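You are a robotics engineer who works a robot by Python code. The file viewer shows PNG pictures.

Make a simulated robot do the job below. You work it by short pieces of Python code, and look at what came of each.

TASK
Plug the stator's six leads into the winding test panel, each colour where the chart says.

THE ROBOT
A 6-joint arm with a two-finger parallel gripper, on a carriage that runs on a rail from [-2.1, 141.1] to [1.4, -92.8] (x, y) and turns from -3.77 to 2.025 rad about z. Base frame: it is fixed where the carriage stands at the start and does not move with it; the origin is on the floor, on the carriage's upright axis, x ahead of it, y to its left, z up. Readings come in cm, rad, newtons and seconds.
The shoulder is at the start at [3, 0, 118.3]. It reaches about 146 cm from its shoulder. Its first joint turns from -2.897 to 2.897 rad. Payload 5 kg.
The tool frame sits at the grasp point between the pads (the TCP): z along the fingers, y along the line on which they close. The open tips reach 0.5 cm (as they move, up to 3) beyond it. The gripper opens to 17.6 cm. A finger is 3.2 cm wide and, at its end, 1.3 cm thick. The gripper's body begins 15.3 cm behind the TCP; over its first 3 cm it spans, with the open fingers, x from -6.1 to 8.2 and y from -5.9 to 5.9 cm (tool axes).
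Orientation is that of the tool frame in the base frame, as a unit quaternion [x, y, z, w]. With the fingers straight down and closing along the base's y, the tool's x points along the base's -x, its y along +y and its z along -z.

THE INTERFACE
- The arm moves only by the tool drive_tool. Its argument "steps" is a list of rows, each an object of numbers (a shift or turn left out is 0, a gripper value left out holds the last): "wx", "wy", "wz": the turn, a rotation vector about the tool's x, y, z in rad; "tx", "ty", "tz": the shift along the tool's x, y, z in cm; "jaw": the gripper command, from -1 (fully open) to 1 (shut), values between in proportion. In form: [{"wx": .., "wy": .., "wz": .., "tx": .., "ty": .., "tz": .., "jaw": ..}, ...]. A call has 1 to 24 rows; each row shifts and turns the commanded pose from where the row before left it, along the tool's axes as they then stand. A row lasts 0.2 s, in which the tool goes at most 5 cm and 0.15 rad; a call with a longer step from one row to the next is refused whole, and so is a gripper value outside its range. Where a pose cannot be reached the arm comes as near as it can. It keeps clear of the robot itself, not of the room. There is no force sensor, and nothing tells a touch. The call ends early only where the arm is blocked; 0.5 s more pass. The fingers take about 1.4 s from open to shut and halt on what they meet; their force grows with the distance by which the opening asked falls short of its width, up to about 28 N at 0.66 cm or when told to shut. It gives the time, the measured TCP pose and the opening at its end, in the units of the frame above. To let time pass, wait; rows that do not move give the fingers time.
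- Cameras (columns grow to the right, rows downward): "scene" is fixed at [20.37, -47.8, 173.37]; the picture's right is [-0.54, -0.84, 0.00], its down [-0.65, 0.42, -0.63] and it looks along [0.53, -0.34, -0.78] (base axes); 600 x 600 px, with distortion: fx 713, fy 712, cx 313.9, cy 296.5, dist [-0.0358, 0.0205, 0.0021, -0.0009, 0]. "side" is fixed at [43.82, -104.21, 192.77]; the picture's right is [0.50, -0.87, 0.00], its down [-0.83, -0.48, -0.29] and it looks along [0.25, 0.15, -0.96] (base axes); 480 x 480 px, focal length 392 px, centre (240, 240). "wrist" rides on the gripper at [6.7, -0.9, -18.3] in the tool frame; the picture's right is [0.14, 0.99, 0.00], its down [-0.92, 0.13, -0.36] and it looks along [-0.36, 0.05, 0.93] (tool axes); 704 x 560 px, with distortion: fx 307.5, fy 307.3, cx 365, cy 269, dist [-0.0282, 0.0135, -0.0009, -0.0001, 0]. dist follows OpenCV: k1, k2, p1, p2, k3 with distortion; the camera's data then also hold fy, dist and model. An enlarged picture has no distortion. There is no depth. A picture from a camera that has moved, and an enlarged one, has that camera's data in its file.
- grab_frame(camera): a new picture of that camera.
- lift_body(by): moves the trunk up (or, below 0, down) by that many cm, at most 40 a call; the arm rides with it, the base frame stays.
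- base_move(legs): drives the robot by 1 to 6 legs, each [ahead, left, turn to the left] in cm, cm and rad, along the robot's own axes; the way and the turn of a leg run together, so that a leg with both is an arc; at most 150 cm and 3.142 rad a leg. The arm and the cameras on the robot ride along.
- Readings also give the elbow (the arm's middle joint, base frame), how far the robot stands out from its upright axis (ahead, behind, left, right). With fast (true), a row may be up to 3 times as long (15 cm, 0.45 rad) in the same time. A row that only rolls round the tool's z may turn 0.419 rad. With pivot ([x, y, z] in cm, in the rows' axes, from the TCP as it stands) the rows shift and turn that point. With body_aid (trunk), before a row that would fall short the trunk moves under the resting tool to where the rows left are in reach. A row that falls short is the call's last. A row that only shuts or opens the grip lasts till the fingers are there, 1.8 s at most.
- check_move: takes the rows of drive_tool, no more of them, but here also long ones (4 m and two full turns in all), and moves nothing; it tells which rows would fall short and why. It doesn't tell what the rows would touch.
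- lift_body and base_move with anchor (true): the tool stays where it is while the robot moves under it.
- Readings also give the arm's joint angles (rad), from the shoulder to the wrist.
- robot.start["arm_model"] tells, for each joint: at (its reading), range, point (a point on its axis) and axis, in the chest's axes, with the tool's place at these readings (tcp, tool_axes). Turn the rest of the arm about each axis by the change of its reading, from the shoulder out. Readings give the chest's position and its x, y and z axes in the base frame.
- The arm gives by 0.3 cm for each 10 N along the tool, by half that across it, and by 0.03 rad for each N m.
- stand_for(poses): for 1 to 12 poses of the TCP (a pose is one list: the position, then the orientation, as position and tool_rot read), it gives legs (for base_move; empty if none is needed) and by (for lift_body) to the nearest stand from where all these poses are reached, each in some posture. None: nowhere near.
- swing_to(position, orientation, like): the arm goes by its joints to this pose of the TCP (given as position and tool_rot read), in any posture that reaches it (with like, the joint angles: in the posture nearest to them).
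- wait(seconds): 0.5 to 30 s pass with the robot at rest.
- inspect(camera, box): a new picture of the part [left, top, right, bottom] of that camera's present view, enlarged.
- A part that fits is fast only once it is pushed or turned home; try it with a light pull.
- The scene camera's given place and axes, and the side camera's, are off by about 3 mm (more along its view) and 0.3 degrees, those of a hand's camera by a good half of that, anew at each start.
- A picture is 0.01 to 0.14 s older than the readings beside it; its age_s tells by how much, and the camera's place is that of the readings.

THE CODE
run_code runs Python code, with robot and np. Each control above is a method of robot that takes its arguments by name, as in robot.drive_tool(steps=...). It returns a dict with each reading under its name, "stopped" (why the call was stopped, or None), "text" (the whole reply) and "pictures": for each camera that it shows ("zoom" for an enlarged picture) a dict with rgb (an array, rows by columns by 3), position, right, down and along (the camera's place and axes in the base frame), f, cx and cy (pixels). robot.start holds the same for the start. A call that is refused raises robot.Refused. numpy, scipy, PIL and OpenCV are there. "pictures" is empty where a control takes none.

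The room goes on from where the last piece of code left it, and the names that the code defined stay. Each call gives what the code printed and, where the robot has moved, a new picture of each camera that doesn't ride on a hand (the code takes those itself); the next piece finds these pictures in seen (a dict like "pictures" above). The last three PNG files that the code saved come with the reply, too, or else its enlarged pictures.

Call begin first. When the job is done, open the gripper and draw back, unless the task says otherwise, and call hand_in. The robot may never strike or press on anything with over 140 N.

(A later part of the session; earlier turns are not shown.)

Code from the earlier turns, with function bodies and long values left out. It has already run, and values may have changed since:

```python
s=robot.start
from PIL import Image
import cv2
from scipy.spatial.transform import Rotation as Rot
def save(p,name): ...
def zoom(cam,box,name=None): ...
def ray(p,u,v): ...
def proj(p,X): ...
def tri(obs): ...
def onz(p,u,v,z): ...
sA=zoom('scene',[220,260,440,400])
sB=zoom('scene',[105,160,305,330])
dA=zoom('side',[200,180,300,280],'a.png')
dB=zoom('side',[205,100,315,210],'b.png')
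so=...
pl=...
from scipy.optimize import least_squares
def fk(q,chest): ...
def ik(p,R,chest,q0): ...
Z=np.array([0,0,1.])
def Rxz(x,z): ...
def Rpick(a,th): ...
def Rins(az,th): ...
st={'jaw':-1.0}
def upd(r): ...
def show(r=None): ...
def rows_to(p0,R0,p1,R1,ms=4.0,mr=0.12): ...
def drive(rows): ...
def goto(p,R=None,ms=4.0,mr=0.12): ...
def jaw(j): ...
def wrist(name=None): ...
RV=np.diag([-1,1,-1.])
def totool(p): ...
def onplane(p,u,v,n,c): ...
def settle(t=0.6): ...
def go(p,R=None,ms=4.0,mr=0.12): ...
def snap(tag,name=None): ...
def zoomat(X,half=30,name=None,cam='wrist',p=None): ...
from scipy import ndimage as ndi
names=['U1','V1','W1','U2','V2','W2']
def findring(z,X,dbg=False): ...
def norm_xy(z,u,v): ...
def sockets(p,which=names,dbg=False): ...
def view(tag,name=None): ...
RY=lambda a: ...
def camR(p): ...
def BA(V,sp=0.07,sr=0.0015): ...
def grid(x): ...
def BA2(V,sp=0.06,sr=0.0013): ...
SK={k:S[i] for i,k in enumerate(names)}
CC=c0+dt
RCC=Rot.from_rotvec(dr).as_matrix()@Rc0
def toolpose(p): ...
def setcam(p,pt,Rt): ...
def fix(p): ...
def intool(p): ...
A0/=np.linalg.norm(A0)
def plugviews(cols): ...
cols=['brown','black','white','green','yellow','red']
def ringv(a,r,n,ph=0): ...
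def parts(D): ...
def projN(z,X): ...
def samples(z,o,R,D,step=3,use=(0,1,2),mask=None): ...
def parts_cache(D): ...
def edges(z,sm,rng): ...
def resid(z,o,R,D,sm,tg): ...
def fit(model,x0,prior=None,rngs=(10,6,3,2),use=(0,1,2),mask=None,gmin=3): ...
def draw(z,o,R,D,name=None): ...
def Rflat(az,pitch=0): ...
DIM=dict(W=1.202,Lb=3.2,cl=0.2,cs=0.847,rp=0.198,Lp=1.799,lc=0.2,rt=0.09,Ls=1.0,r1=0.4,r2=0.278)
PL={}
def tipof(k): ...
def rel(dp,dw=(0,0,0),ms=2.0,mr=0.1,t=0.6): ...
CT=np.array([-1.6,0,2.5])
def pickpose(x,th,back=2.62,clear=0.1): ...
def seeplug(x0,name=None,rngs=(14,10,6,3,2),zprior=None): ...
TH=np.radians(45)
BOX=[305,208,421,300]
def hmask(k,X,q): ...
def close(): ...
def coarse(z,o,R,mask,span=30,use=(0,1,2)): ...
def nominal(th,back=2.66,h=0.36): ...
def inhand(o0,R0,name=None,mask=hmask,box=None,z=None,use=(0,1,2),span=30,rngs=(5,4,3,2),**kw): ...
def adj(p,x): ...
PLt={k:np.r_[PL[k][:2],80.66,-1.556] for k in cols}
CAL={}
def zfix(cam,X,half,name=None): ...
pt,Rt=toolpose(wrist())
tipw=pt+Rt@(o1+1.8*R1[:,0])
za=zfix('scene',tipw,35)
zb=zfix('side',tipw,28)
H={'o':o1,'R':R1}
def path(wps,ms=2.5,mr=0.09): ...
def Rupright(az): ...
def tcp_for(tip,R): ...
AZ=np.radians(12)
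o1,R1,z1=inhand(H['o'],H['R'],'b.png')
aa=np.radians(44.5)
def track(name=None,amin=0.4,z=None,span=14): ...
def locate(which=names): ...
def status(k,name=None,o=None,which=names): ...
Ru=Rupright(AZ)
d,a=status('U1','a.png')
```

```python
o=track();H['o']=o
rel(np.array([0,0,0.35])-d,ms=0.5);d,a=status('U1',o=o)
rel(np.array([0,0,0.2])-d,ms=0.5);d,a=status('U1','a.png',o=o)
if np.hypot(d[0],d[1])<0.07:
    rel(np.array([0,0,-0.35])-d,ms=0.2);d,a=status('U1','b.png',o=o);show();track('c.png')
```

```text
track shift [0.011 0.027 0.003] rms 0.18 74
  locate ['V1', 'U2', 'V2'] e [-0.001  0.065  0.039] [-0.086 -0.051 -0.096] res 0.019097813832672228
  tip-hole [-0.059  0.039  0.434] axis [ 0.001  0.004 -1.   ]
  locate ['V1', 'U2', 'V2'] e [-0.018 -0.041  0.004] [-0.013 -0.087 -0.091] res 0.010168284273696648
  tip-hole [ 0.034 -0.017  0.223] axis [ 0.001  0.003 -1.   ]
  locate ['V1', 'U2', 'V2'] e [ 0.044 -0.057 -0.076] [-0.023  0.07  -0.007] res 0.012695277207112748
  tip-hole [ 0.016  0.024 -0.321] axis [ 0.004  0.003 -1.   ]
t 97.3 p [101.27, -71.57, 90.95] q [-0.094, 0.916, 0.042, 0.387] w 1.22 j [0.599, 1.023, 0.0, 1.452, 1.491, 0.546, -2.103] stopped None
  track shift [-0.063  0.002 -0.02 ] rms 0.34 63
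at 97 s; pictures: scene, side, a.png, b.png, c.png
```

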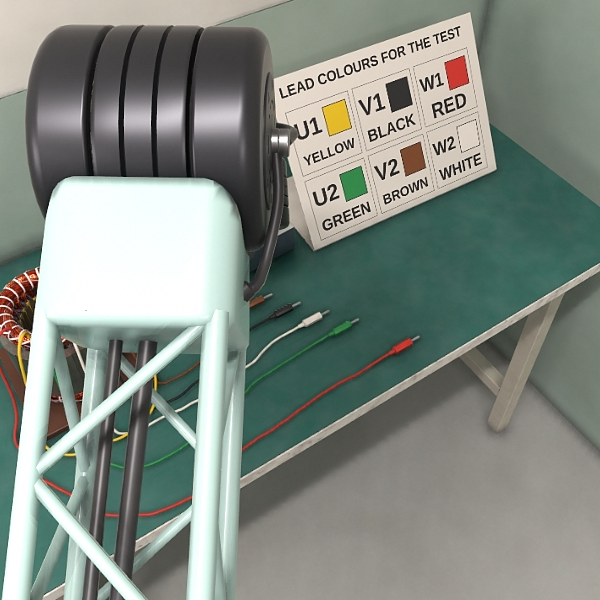

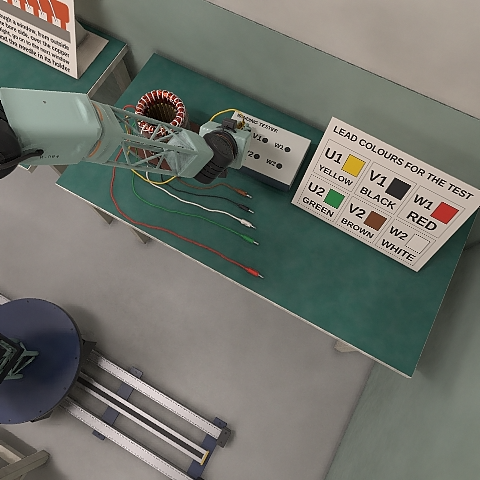

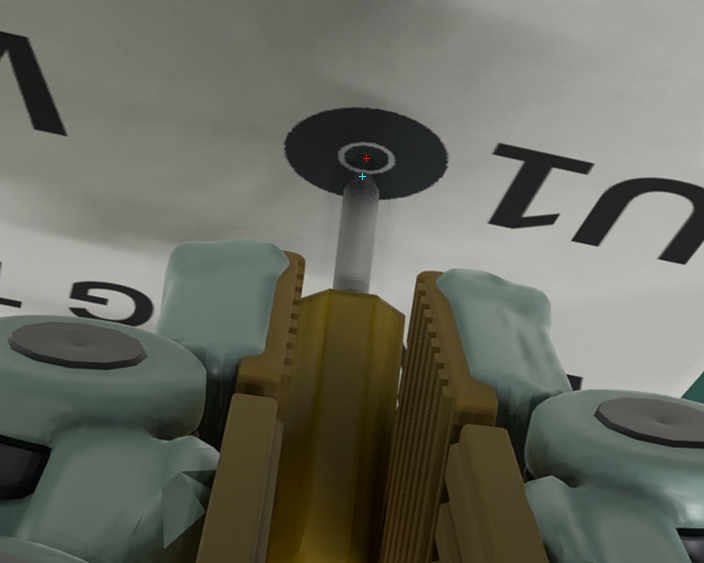

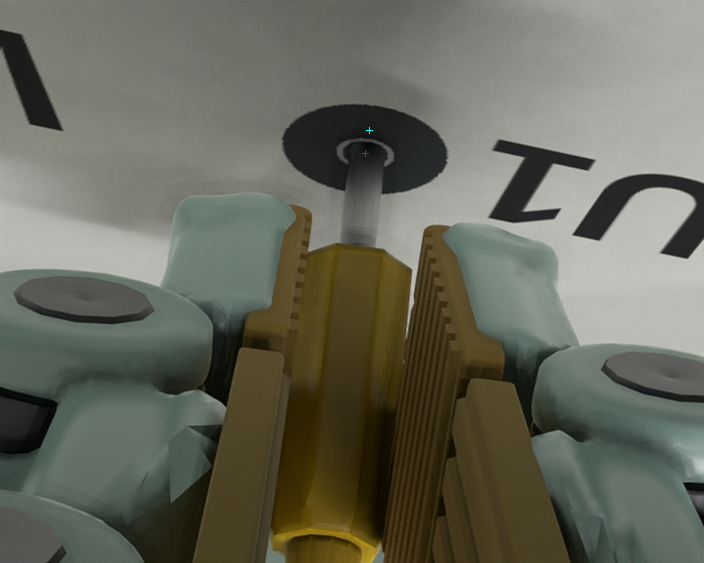

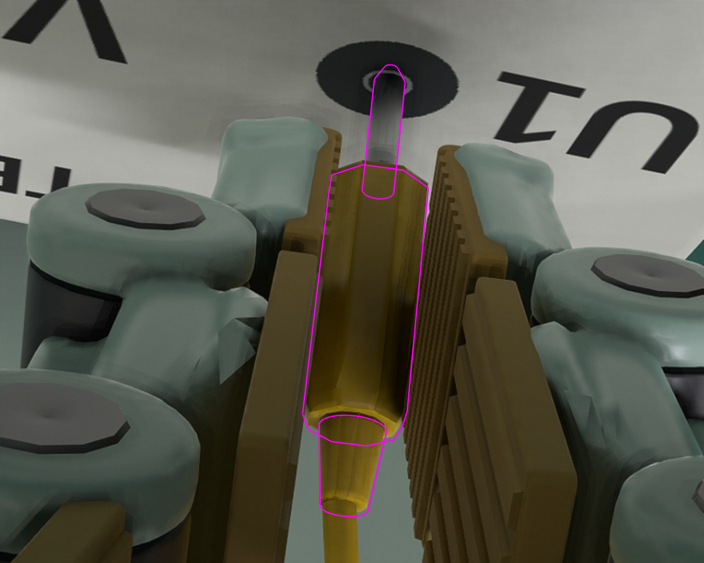

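```python
def slip(name=None,span=25):
    z=intool(zoom('wrist',BOX));o0,R0=H['o'],H['R']
    m=lambda k,X,q:(k==0 and X[0]>-0.01) or (k==2)
    dd=coarse(z,o0,R0,m,span,(0,2));draw(z,o0+dd,R0,DIM,name);print('  slip(tool)',dd);return dd
for i in range(3):
    rel(np.array([-d[0]*0.5,-d[1]*0.5,-0.5]),ms=0.2);d,a=status('U1','abc'[i]+'.png',o=o,which=['V1','U2','V2','W1','W2']);slip();show()
```

```text
locate ['V1', 'U2', 'V2'] e [-0.012  0.063  0.007] [-0.163 -0.033 -0.067] res 0.01920183941251069
  tip-hole [ 0.036  0.005 -0.858] axis [ 0.007  0.003 -1.   ]
  slip(tool) [-0.013 -0.011 -0.004]
t 98.8 p [101.41, -71.72, 90.26] q [-0.095, 0.916, 0.041, 0.388] w 1.22 j [0.6, 1.03, 0.0, 1.452, 1.503, 0.548, -2.119] stopped None
  locate ['V1', 'U2', 'V2'] e [-0.09   0.107 -0.043] [-0.126 -0.     0.24 ] res 0.011975749301732924
  tip-hole [ 0.038  0.003 -1.266] axis [ 0.006  0.004 -1.   ]
  slip(tool) [-0.013 -0.011 -0.004]
t 100.3 p [101.49, -71.78, 89.96] q [-0.095, 0.916, 0.041, 0.387] w 1.22 j [0.6, 1.035, 0.0, 1.449, 1.504, 0.548, -2.121] stopped None
  locate ['V1', 'U2', 'V2'] e [-0.02  -0.013 -0.053] [-0.044 -0.012  0.012] res 0.0052065158155582825
  tip-hole [ 0.04   0.004 -1.433] axis [ 0.011  0.006 -1.   ]
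  slip(tool) [-0.013 -0.011 -0.004]
t 101.9 p [101.34, -71.74, 89.74] q [-0.097, 0.915, 0.044, 0.389] w 1.22 j [0.6, 1.038, 0.0, 1.45, 1.517, 0.552, -2.135] stopped None
at 102 s; pictures: scene, side, a.png, b.png, c.png
```

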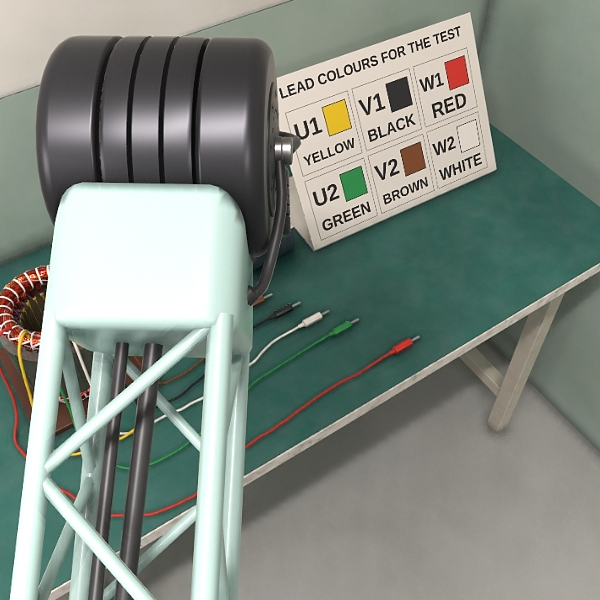

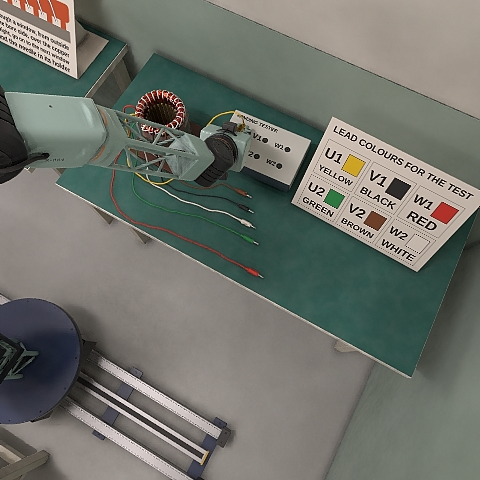

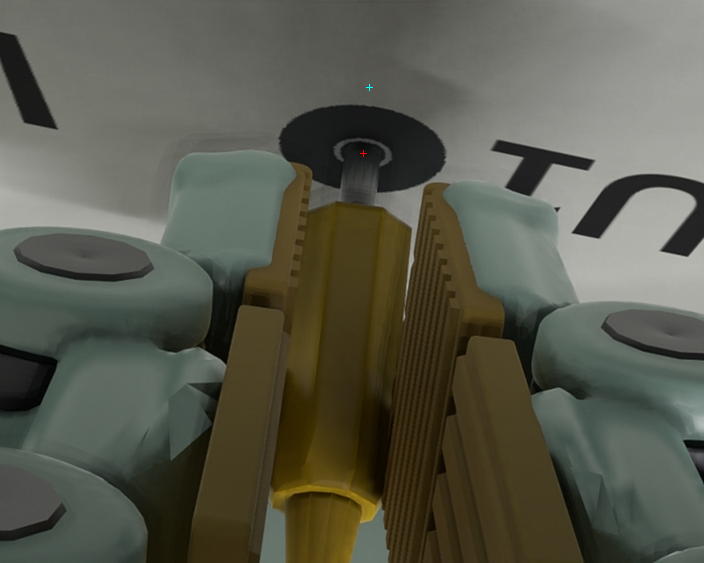

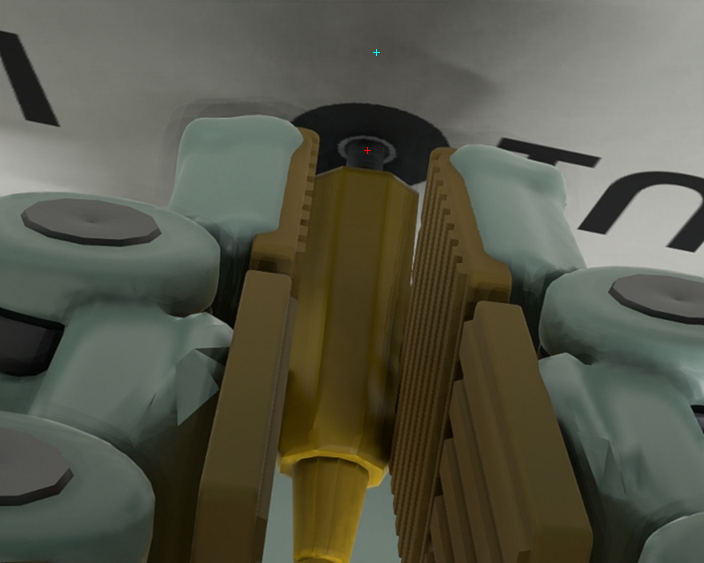

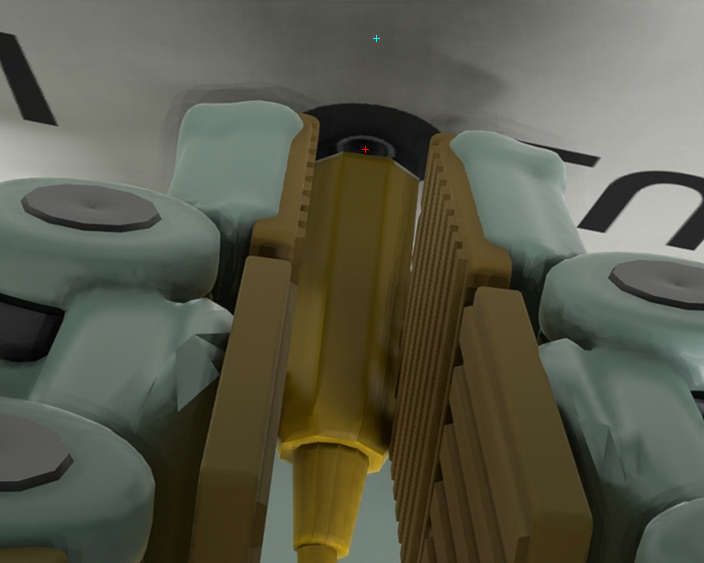

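```python
W5=['V1','U2','V2','W1','W2']
for i in range(3):
    rel(np.array([0,0,-0.25]),ms=0.15);d,a=status('U1','abc'[i]+'.png',o=o,which=W5);sl=slip();show()
    if d[2]<-1.76 or np.linalg.norm(sl)>0.15: break
```

```text
locate ['V1', 'U2', 'V2'] e [ 0.041  0.029 -0.049] [0.091 0.181 0.021] res 0.015816181003792742
  tip-hole [ 0.026  0.01  -1.745] axis [ 0.009  0.005 -1.   ]
  slip(tool) [-0.013 -0.011 -0.004]
t 103.2 p [101.28, -71.69, 89.41] q [-0.096, 0.915, 0.042, 0.389] w 1.22 j [0.6, 1.042, 0.0, 1.452, 1.524, 0.55, -2.143] stopped None
  locate ['V1', 'U2', 'V2'] e [-0.019  0.017 -0.048] [-0.172 -0.044  0.043] res 0.013101828880114075
  tip-hole [ 0.035  0.004 -1.886] axis [ 0.016  0.003 -1.   ]
  slip(tool) [-0.025 -0.009 -0.009]
t 104.5 p [101.28, -71.68, 89.28] q [-0.094, 0.914, 0.041, 0.391] w 1.22 j [0.6, 1.044, 0.0, 1.456, 1.543, 0.552, -2.162] stopped None
at 105 s; pictures: scene, side, a.png, b.png
```

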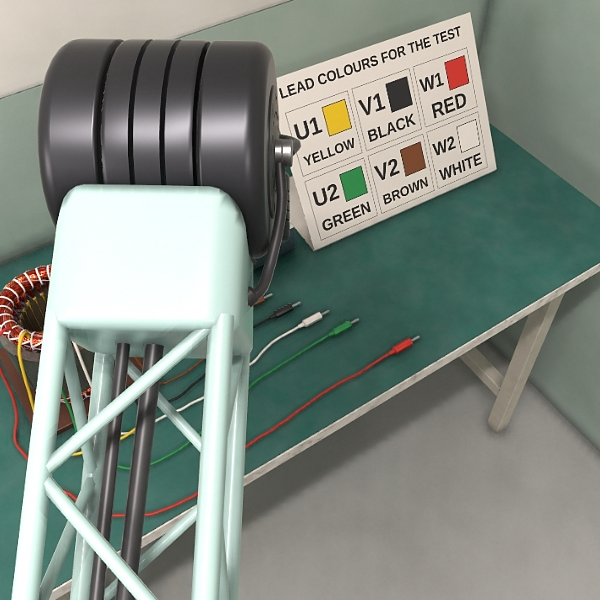

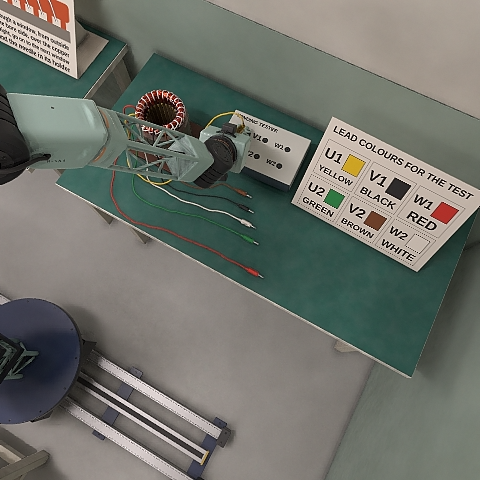

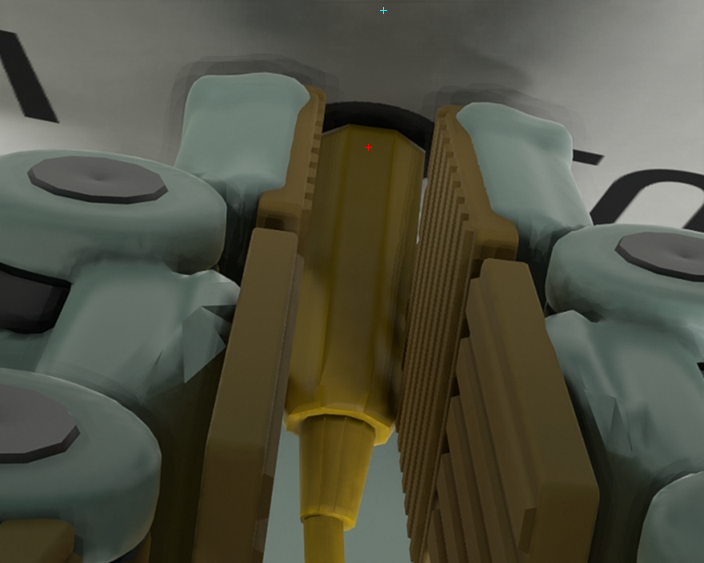

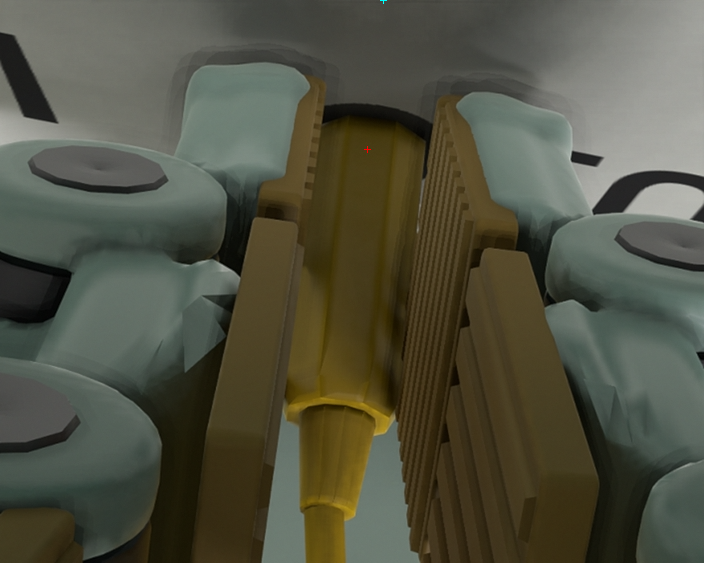

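```python
rel([0,0,-0.2],ms=0.15);d,a=status('U1',o=o,which=W5);sl=slip()
# commanded depth so far: 0.35+1.5+0.5+0.2 = 2.55
rel([0,0,0.65],ms=0.2);d,a=status('U1','a.png',o=o,which=W5);sl=slip()
rel([0,0,0.15],ms=0.15);d,a=status('U1','b.png',o=o,which=W5);sl=slip();show()
```

```text
locate ['V1', 'U2', 'V2'] e [ 0.01  -0.016 -0.071] [-0.078  0.139  0.03 ] res 0.017770615911421456
  tip-hole [ 0.042  0.005 -1.889] axis [ 0.017  0.004 -1.   ]
  slip(tool) [-0.036 -0.008 -0.013]
  locate ['V1', 'U2', 'V2'] e [ 0.008 -0.085 -0.027] [-0.065 -0.005  0.021] res 0.005282400656645009
  tip-hole [ 0.033  0.003 -1.89 ] axis [ 0.008  0.003 -1.   ]
  slip(tool) [-0.036 -0.008 -0.013]
  locate ['V1', 'U2', 'V2'] e [ 0.06  -0.002  0.045] [ 0.122  0.274 -0.15 ] res 0.02036586668600869
  tip-hole [-0.017  0.015 -1.877] axis [-0.012  0.005 -1.   ]
  slip(tool) [-0.036 -0.008 -0.013]
t 108.4 p [101.34, -71.71, 89.27] q [-0.097, 0.919, 0.043, 0.379] w 1.22 j [0.597, 1.042, 0.0, 1.438, 1.466, 0.543, -2.086] stopped None
at 108 s; pictures: scene, side, a.png, b.png
```

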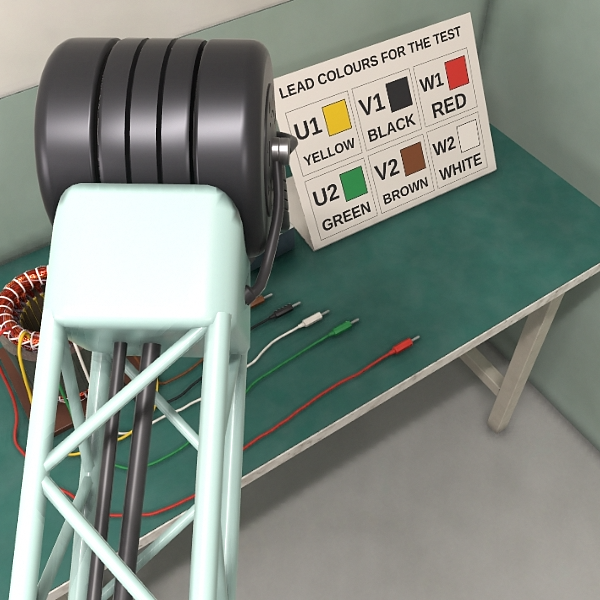

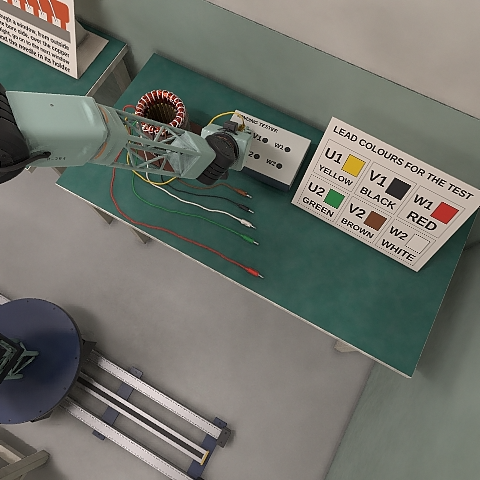

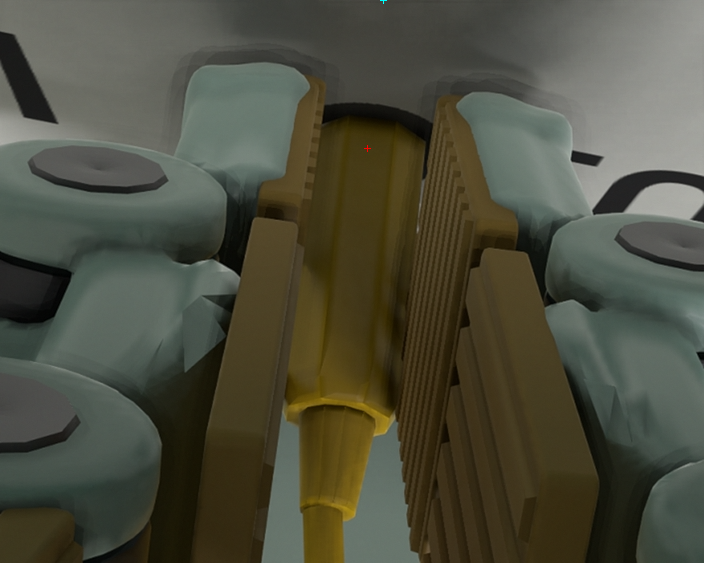

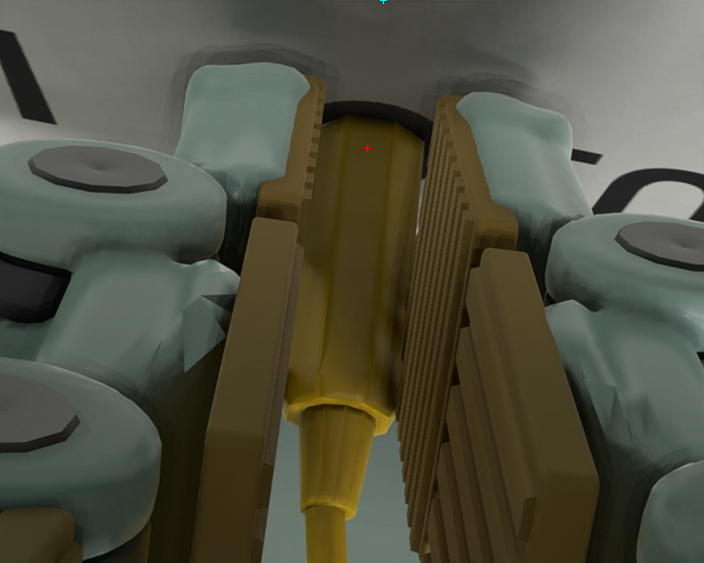

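```python
rel([0,0,-0.08],ms=0.15)
drive([dict(jaw=0.85),dict(jaw=0.8),dict(jaw=0.75),dict(jaw=0.7)]);settle(0.8);show()
hdir=np.array([np.cos(AZ),np.sin(AZ),0])
rel(-hdir*4+[0,0,1.5],ms=1);wrist('a.png')
def seated(k,name=None,which=None):
    pt,Rt,p=locate(which or [n for n in names if n!=k]);z=setcam(zoomat(SK[k]+[0,0,2],58,p=setcam(p,pt,Rt)),pt,Rt)
    zz=Rt[:,2];R0=np.c_[-Z,np.cross(zz,Z)/np.linalg.norm(np.cross(zz,Z)),np.zeros(3)];R0[:,2]=np.cross(R0[:,0],R0[:,1])
    az=ROLL.get(k,np.arctan2(zz[1],zz[0]));h=np.array([np.cos(az),np.sin(az),0]);R0=np.c_[-Z,np.cross(h,Z),np.cross(-Z,np.cross(h,Z))]
    model=lambda x:[(z,SK[k]+x[:3],Rot.from_rotvec(x[3:]).as_matrix()@R0,DIM)]
    x,rms,n,sg=fit(model,np.zeros(6),prior=lambda x:np.r_[x[:2]/0.01,x[2]/0.5,x[3:5]/0.05,x[5]/0.1],rngs=(8,5,3,2),use=(0,2))
    draw(*model(x)[0],name);print('  seated',k,x,'rms %.2f'%rms,n);return x
ROLL={'U1':AZ}
seated('U1','b.png')
rel(-hdir*6+[0,-2,4],ms=1.5);wrist('c.png');show()
```

```text
t 111.5 p [101.34, -71.74, 89.31] q [-0.096, 0.917, 0.041, 0.384] w 2.6 j [0.599, 1.04, 0.0, 1.449, 1.504, 0.543, -2.124] stopped None
  locate ['V1', 'W1', 'U2', 'V2'] e [ 0.055 -0.03   0.036] [-0.037 -0.046 -0.162] res 0.05144172086937272
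  seated U1 [ 0.008 -0.012  0.027  0.013 -0.024  0.02 ] rms 0.22 202
t 115.8 p [91.59, -75.94, 94.97] q [-0.095, 0.917, 0.04, 0.384] w 2.6 j [0.703, 0.922, 0.0, 1.607, 1.487, 0.602, -2.204] stopped None
at 116 s; pictures: scene, side, a.png, b.png, c.png
```

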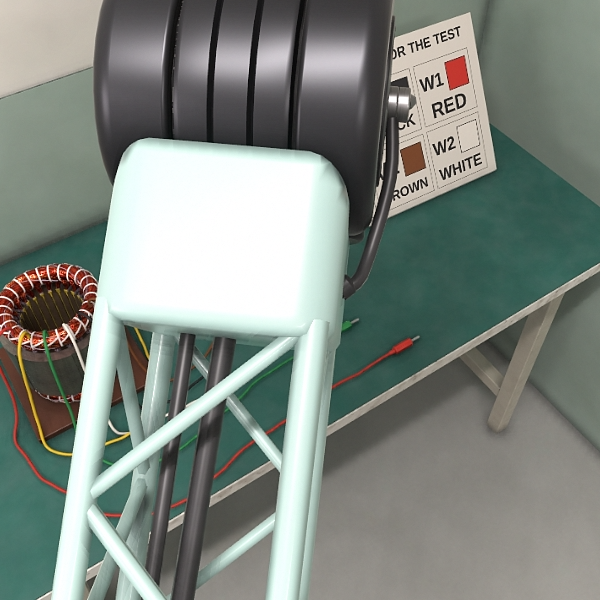

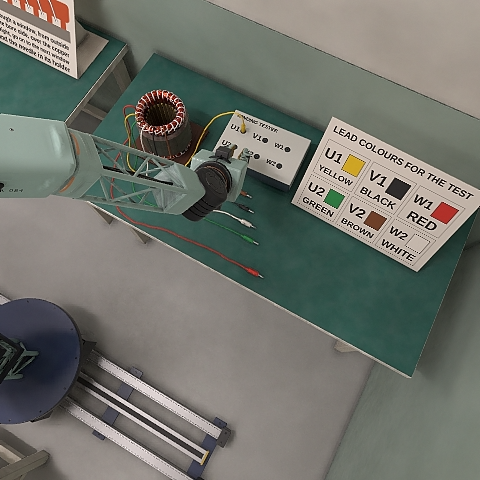

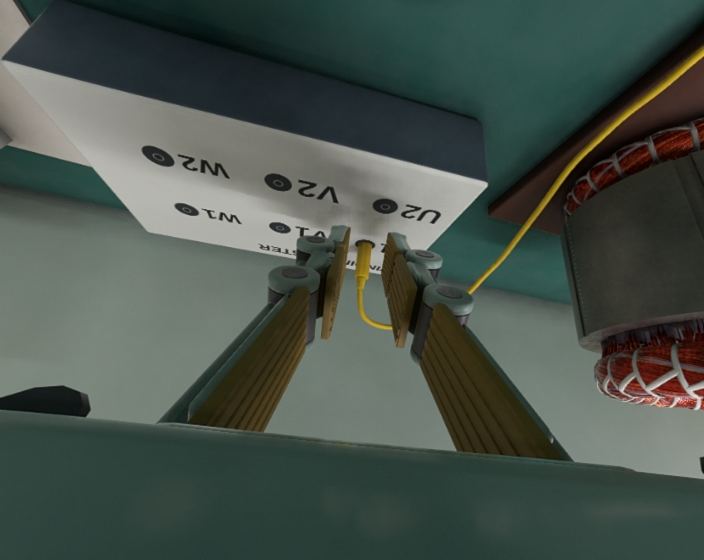

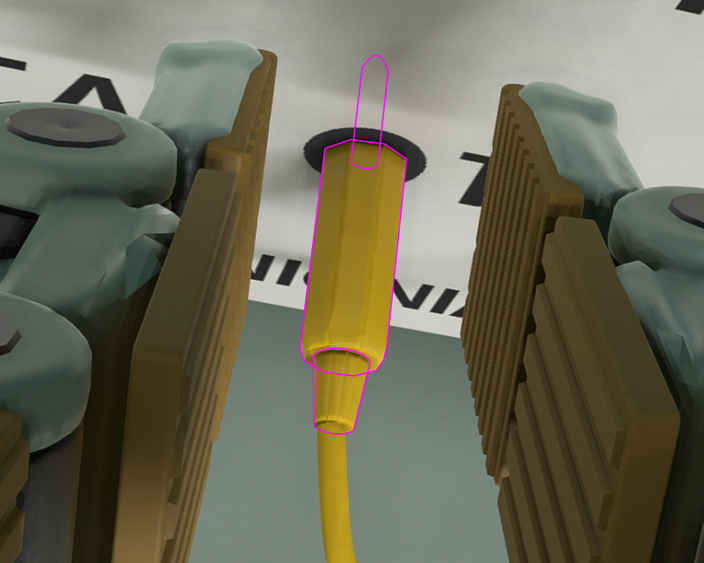

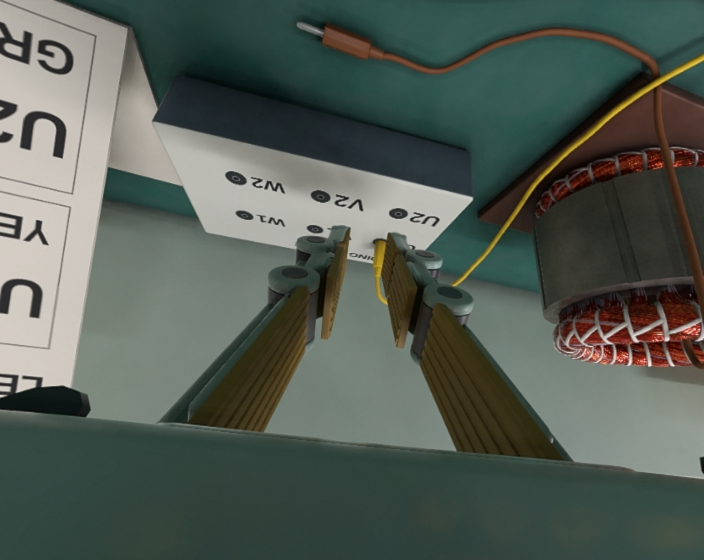

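```python
def seeplug(x0,name=None,span=30):
    p=wrist();a=np.array([np.cos(x0[3]),np.sin(x0[3]),0]);z=zoomat(x0[:3]-1.0*a,58,p=p);pt,Rt=toolpose(z);z=fix(z)
    x0=np.array(x0,float);x0[:3]+=coarse(z,x0[:3],Rflat(x0[3]),None,span)
    model=lambda x:[(z,x[:3],Rflat(x[3]),DIM)]
    x,rms,n,sg=fit(model,x0,prior=lambda x:[(x[2]-80.66)/0.1*0.5],rngs=(5,4,3,2),gmin=2)
    draw(*model(x)[0],name);print('  plug',x,'rms %.2f n %d'%(rms,n))
    return x,pt,Rt,z
def lineup(k,th,back=2.70,clear=0.28):
    x=PLt[k].copy();pp,Rp=pickpose(x,th,back,clear)
    go(pp+[0,0,3],Rp,ms=3)
    x,pt,Rt,z=seeplug(x,'a.png');pp,Rp=pickpose(x,th,back,clear)
    rel(pp-pt+[0,0,0.7],Rot.from_matrix(Rp@Rt.T).as_rotvec(),ms=1)
    x,pt,Rt,z=seeplug(x,'b.png');pp,Rp=pickpose(x,th,back,clear);print('  to go',pp-pt)
    return x,pp-pt
def grip(x,dp,th):
    rel(dp,ms=0.4)
    x,pt,Rt,z=seeplug(x,'a.png');o=Rt.T@(x[:3]-pt);R=Rt.T@Rflat(x[3]);a=R[:,0];v=o-CT
    print('  pre o',o,'back %.2f h %.2f'%(v@a,v[0]*a[2]-v[2]*a[0]));H['pre']=(o,R)
    close();show()
    o0=o*[1,0,1];o1,R1,z1=inhand(o0,R,'b.png')
    rel([0,0,2],ms=1);rel([0,1,5],ms=2);o2,R2,z2=inhand(o0,R,'c.png')
    H['o'],H['R']=o0,R;H['o']=track();print('  held o',H['o'])
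    return (o1,R1),(o2,R2)
path([([80,-82,101],RY(12)@RV),([76,-84,99],Rpick(A0,0))],ms=3.5,mr=0.12)
jaw(0.73)
pp,Rp=pickpose(PLt['green'],TH);path([(pp+[0,0,8],Rp)],ms=3.5,mr=0.12)
x,dp=lineup('green',TH);wrist('c.png');show()
```

```text
path err [-0.06  0.12 -0.12] [ 0.001  0.001 -0.003]
  path err [-0.014  0.075 -0.199] [ 0.002 -0.004  0.004]
  go [ 75.543 -87.445  86.239] err [0.107 0.035 0.141] [-0.     0.    -0.003]
  plug [ 75.684 -90.655  80.64   -1.557] rms 0.16 n 290
  plug [ 75.571 -90.718  80.62   -1.557] rms 0.16 n 308
  to go [-0.037 -0.038 -0.76 ]
t 127.0 p [75.46, -87.32, 83.9] q [0.657, -0.65, 0.271, 0.269] w 2.39 j [0.487, 1.021, 0.0, 1.689, -1.59, 0.672, -0.632] stopped None
at 127 s; pictures: scene, side, a.png, b.png, c.png
```

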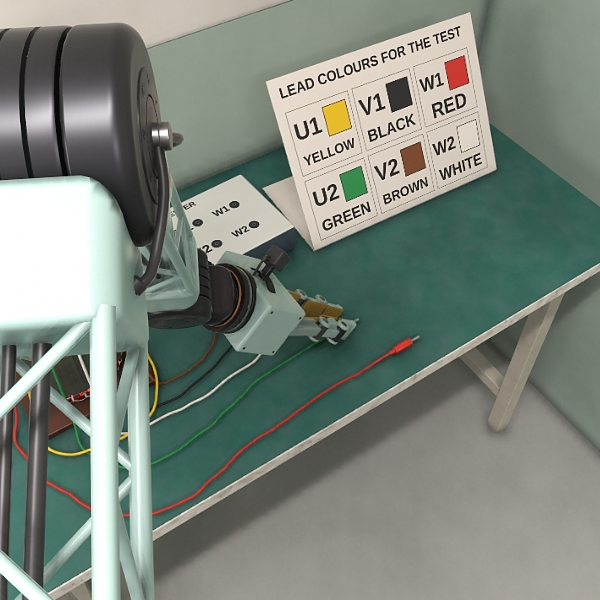

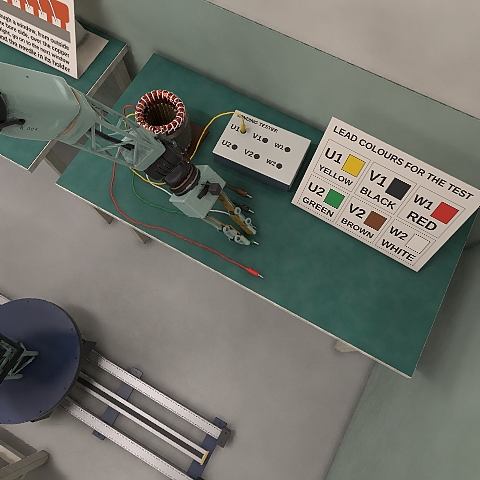

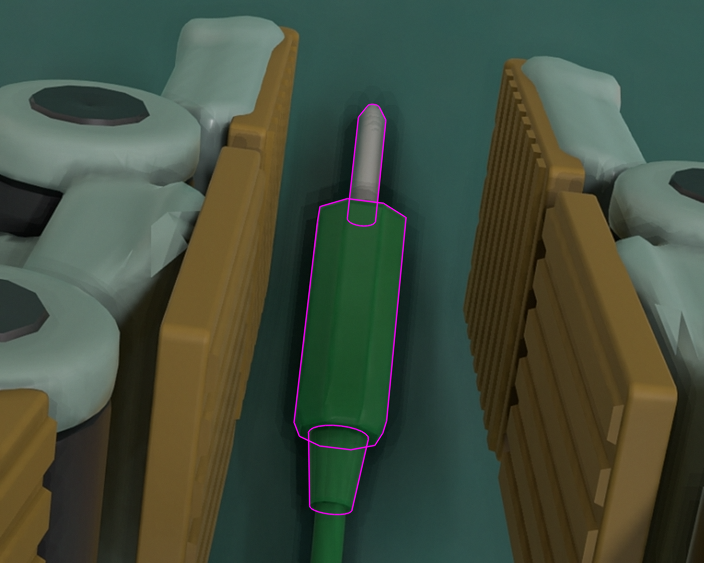

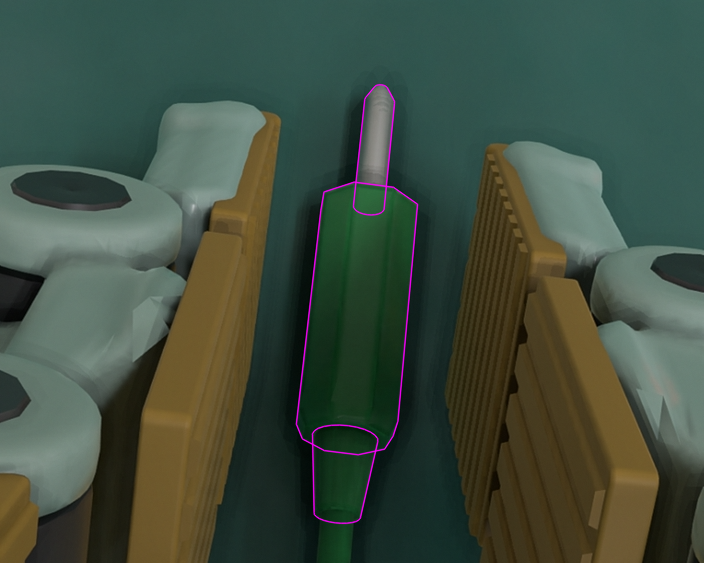

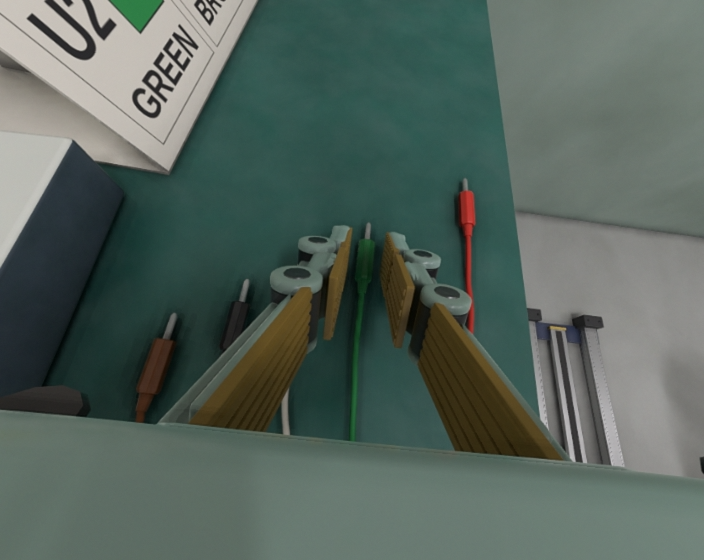

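```python
g=grip(x,dp,TH);show()
```

```text
plug [ 75.566 -90.681  80.658  -1.556] rms 0.18 n 315
  pre o [0.577 0.003 4.188] back 2.73 h 0.34
t 130.7 p [75.61, -87.32, 83.22] q [0.657, -0.65, 0.271, 0.269] w 1.22 j [0.487, 1.031, 0.0, 1.688, -1.599, 0.672, -0.62] stopped None
  inhand o [ 0.573 -0.008  4.201] tip [1.846 0.008 5.474] ang 45.0 back 2.74 h 0.33 dr [-0.009  0.002 -0.012] rms 0.33 n 234 sg [0.011 0.001]
  inhand o [0.469 0.01  4.552] tip [1.788 0.023 5.776] ang 42.9 back 2.91 h -0.10 dr [ 0.    -0.035 -0.011] rms 0.32 n 235 sg [0.012 0.002]
  track shift [-0.003  0.005 -0.003] rms 0.29 74
  held o [0.574 0.005 4.185]
t 133.9 p [75.48, -86.25, 90.11] q [0.657, -0.65, 0.272, 0.27] w 1.22 j [0.476, 0.937, 0.0, 1.721, -1.513, 0.677, -0.717] stopped None
at 134 s; pictures: scene, side, a.png, b.png, c.png
```

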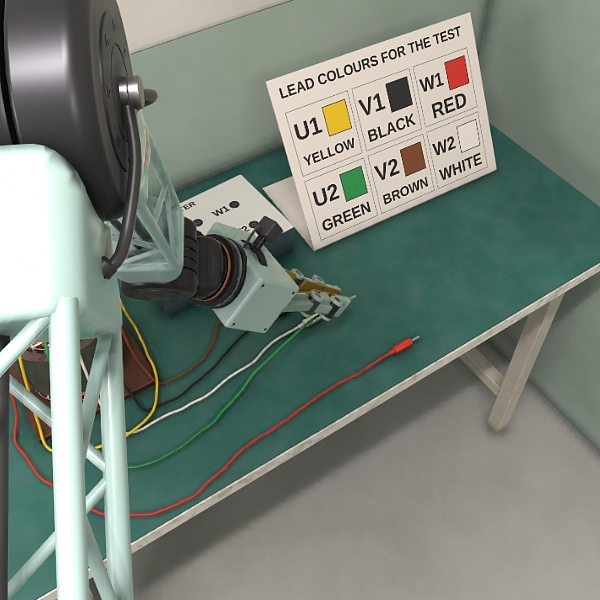

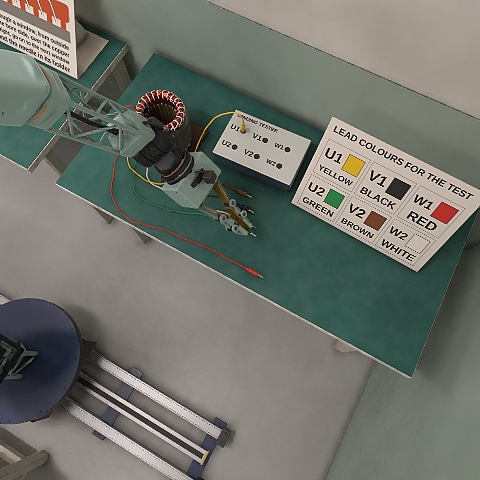

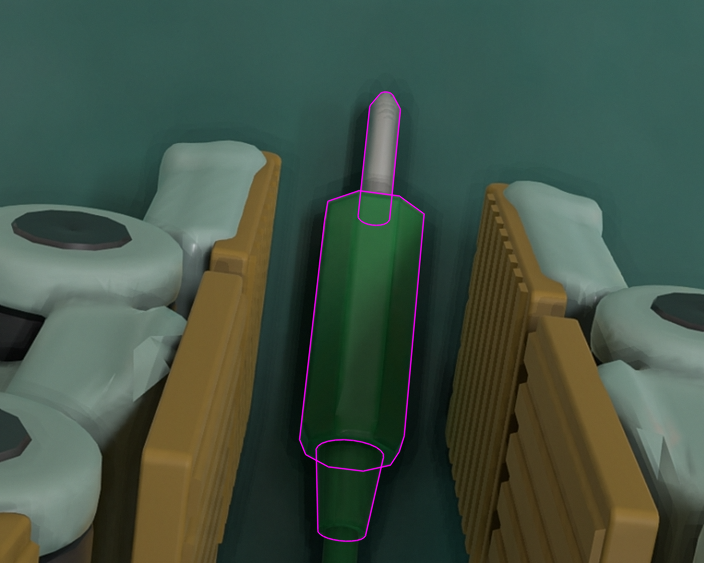

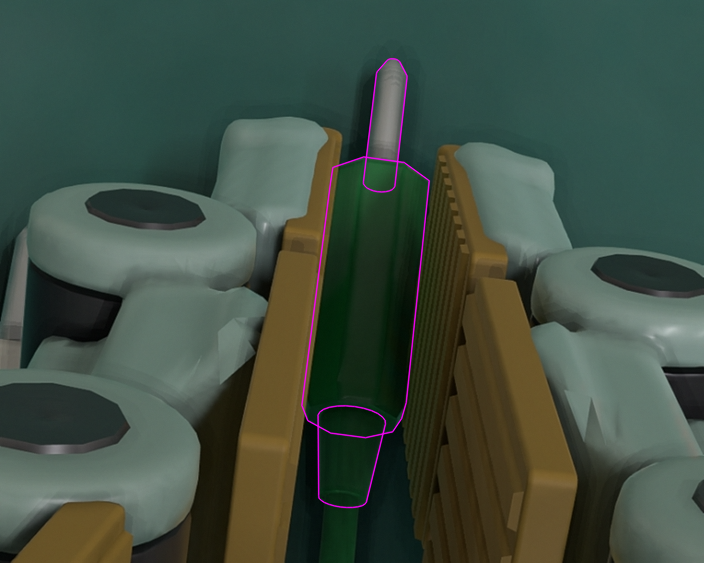

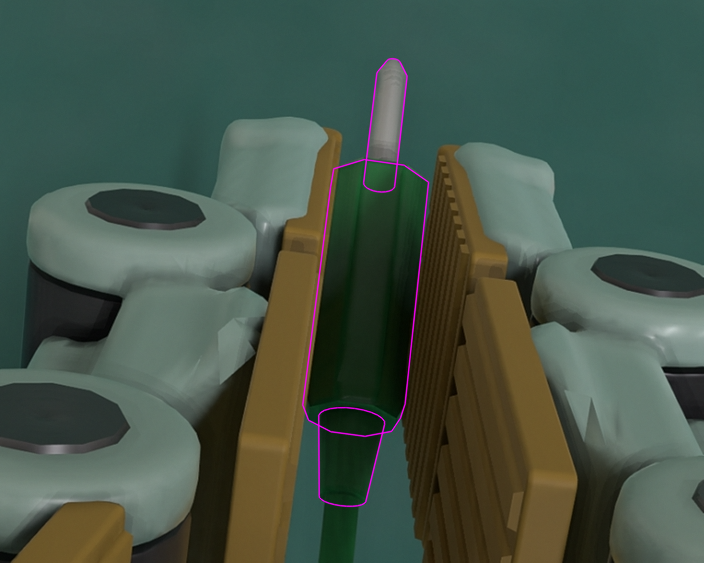

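```python
def carry(k,az,via1,via2,azmid=None):
    Ru=Rupright(az)
    path([(via1,Rpick(A0,0)),(via2,RY(np.degrees(az))@RV)])
    path([(tcp_for(SK[k]+[-7,-2.5,8],Ru),Ru),(tcp_for(SK[k]+[0,0,5],Ru),Ru),(tcp_for(SK[k]+[0,0,1.5],Ru),Ru)]);show()
    H['o']=track('b.png');d,a=status(k,'a.png',o=H['o'],which=free());wrist('c.png');return d,a
done=['U1']
def free(): return [n for n in names if n not in done]
d,a=carry('U2',AZ,[77,-83,99],[80,-78,101])
```

```text
path err [ 0.02 -0.1  -0.07] [-0.002  0.002  0.007]
  path err [-0.045 -0.018  0.057] [ 0.001 -0.003  0.   ]
t 144.2 p [95.18, -72.15, 92.81] q [-0.096, 0.918, 0.042, 0.383] w 1.22 j [0.641, 0.949, 0.0, 1.588, 1.541, 0.564, -2.21] stopped None
  track shift [0.021 0.019 0.006] rms 0.36 74
  locate ['V1', 'W1', 'U2', 'V2'] e [ 0.068  0.047 -0.026] [ 0.22   0.026 -0.053] res 0.027687814422928808
  tip-hole [0.054 0.08  1.577] axis [ 0.002  0.    -1.   ]
at 144 s; pictures: scene, side, b.png, a.png, c.png
```

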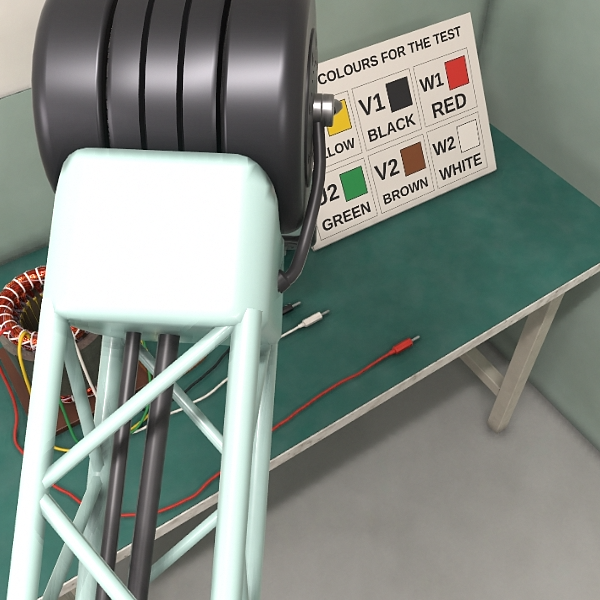

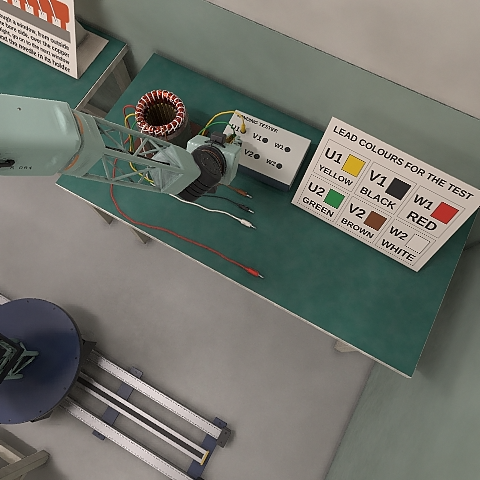

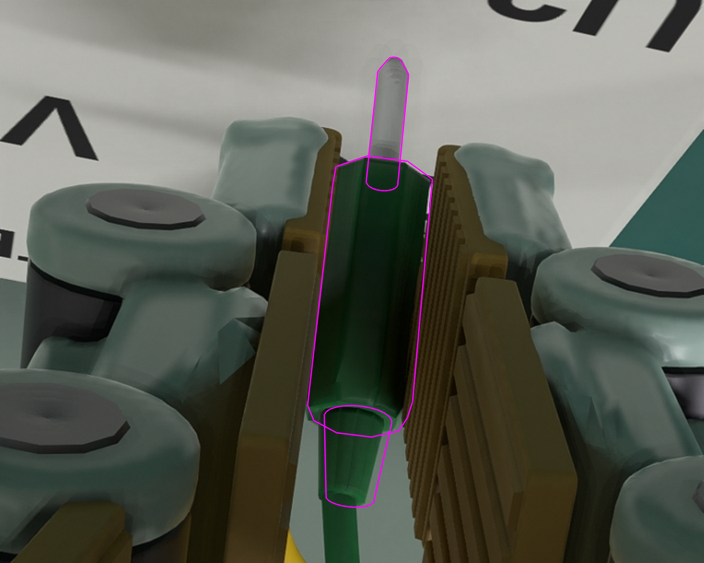

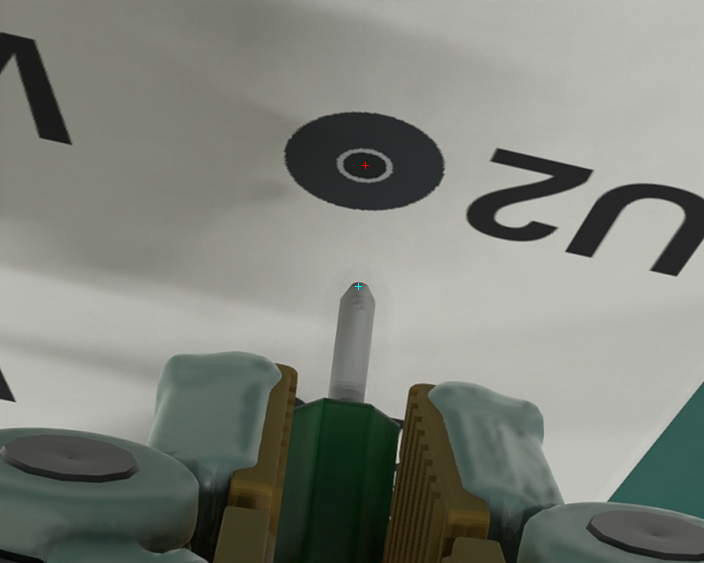

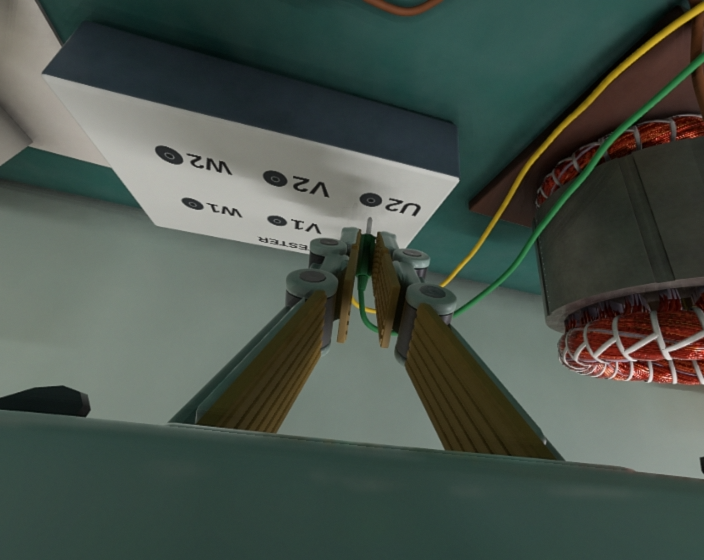

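```python
def enter(k,d):
    o=H['o']
    rel(np.array([0,0,0.6])-d,ms=0.5);d,a=status(k,o=o,which=free())
    for i in range(3):
        rel(np.array([0,0,0.2])-d*[0.85,0.85,1],ms=0.5);d,a=status(k,'a.png',o=o,which=free())
        if np.hypot(d[0],d[1])<0.05: break
    else: return d
    dp=np.array([0,0,-0.45])-d*[0.6,0.6,1];rel(dp,ms=0.2);H['cmd']=0.45;d,a=status(k,'b.png',o=o,which=free());slip('c.png');show();return d
d=enter('U2',d)
```

```text
locate ['V1', 'W1', 'U2', 'V2'] e [0.041 0.06  0.077] [ 0.004 -0.033 -0.027] res 0.033031890457417834
  tip-hole [0.009 0.002 0.649] axis [ 0.002  0.    -1.   ]
  locate ['V1', 'W1', 'V2'] e [ 0.066  0.032 -0.032] [ 0.105 -0.118  0.115] res 0.02045074757583032
  tip-hole [0.001 0.001 0.141] axis [ 0.002  0.    -1.   ]
  locate ['V1', 'W1', 'V2'] e [ 0.053 -0.06   0.003] [ 0.107 -0.022 -0.023] res 0.014058924070372292
  tip-hole [-0.003 -0.005 -0.385] axis [ 0.003 -0.    -1.   ]
  slip(tool) [-0.025 -0.097 -0.004]
t 148.3 p [95.22, -72.04, 90.8] q [-0.096, 0.918, 0.042, 0.382] w 1.22 j [0.642, 0.974, 0.0, 1.587, 1.578, 0.564, -2.255] stopped None
at 148 s; pictures: scene, side, a.png, b.png, c.png
```

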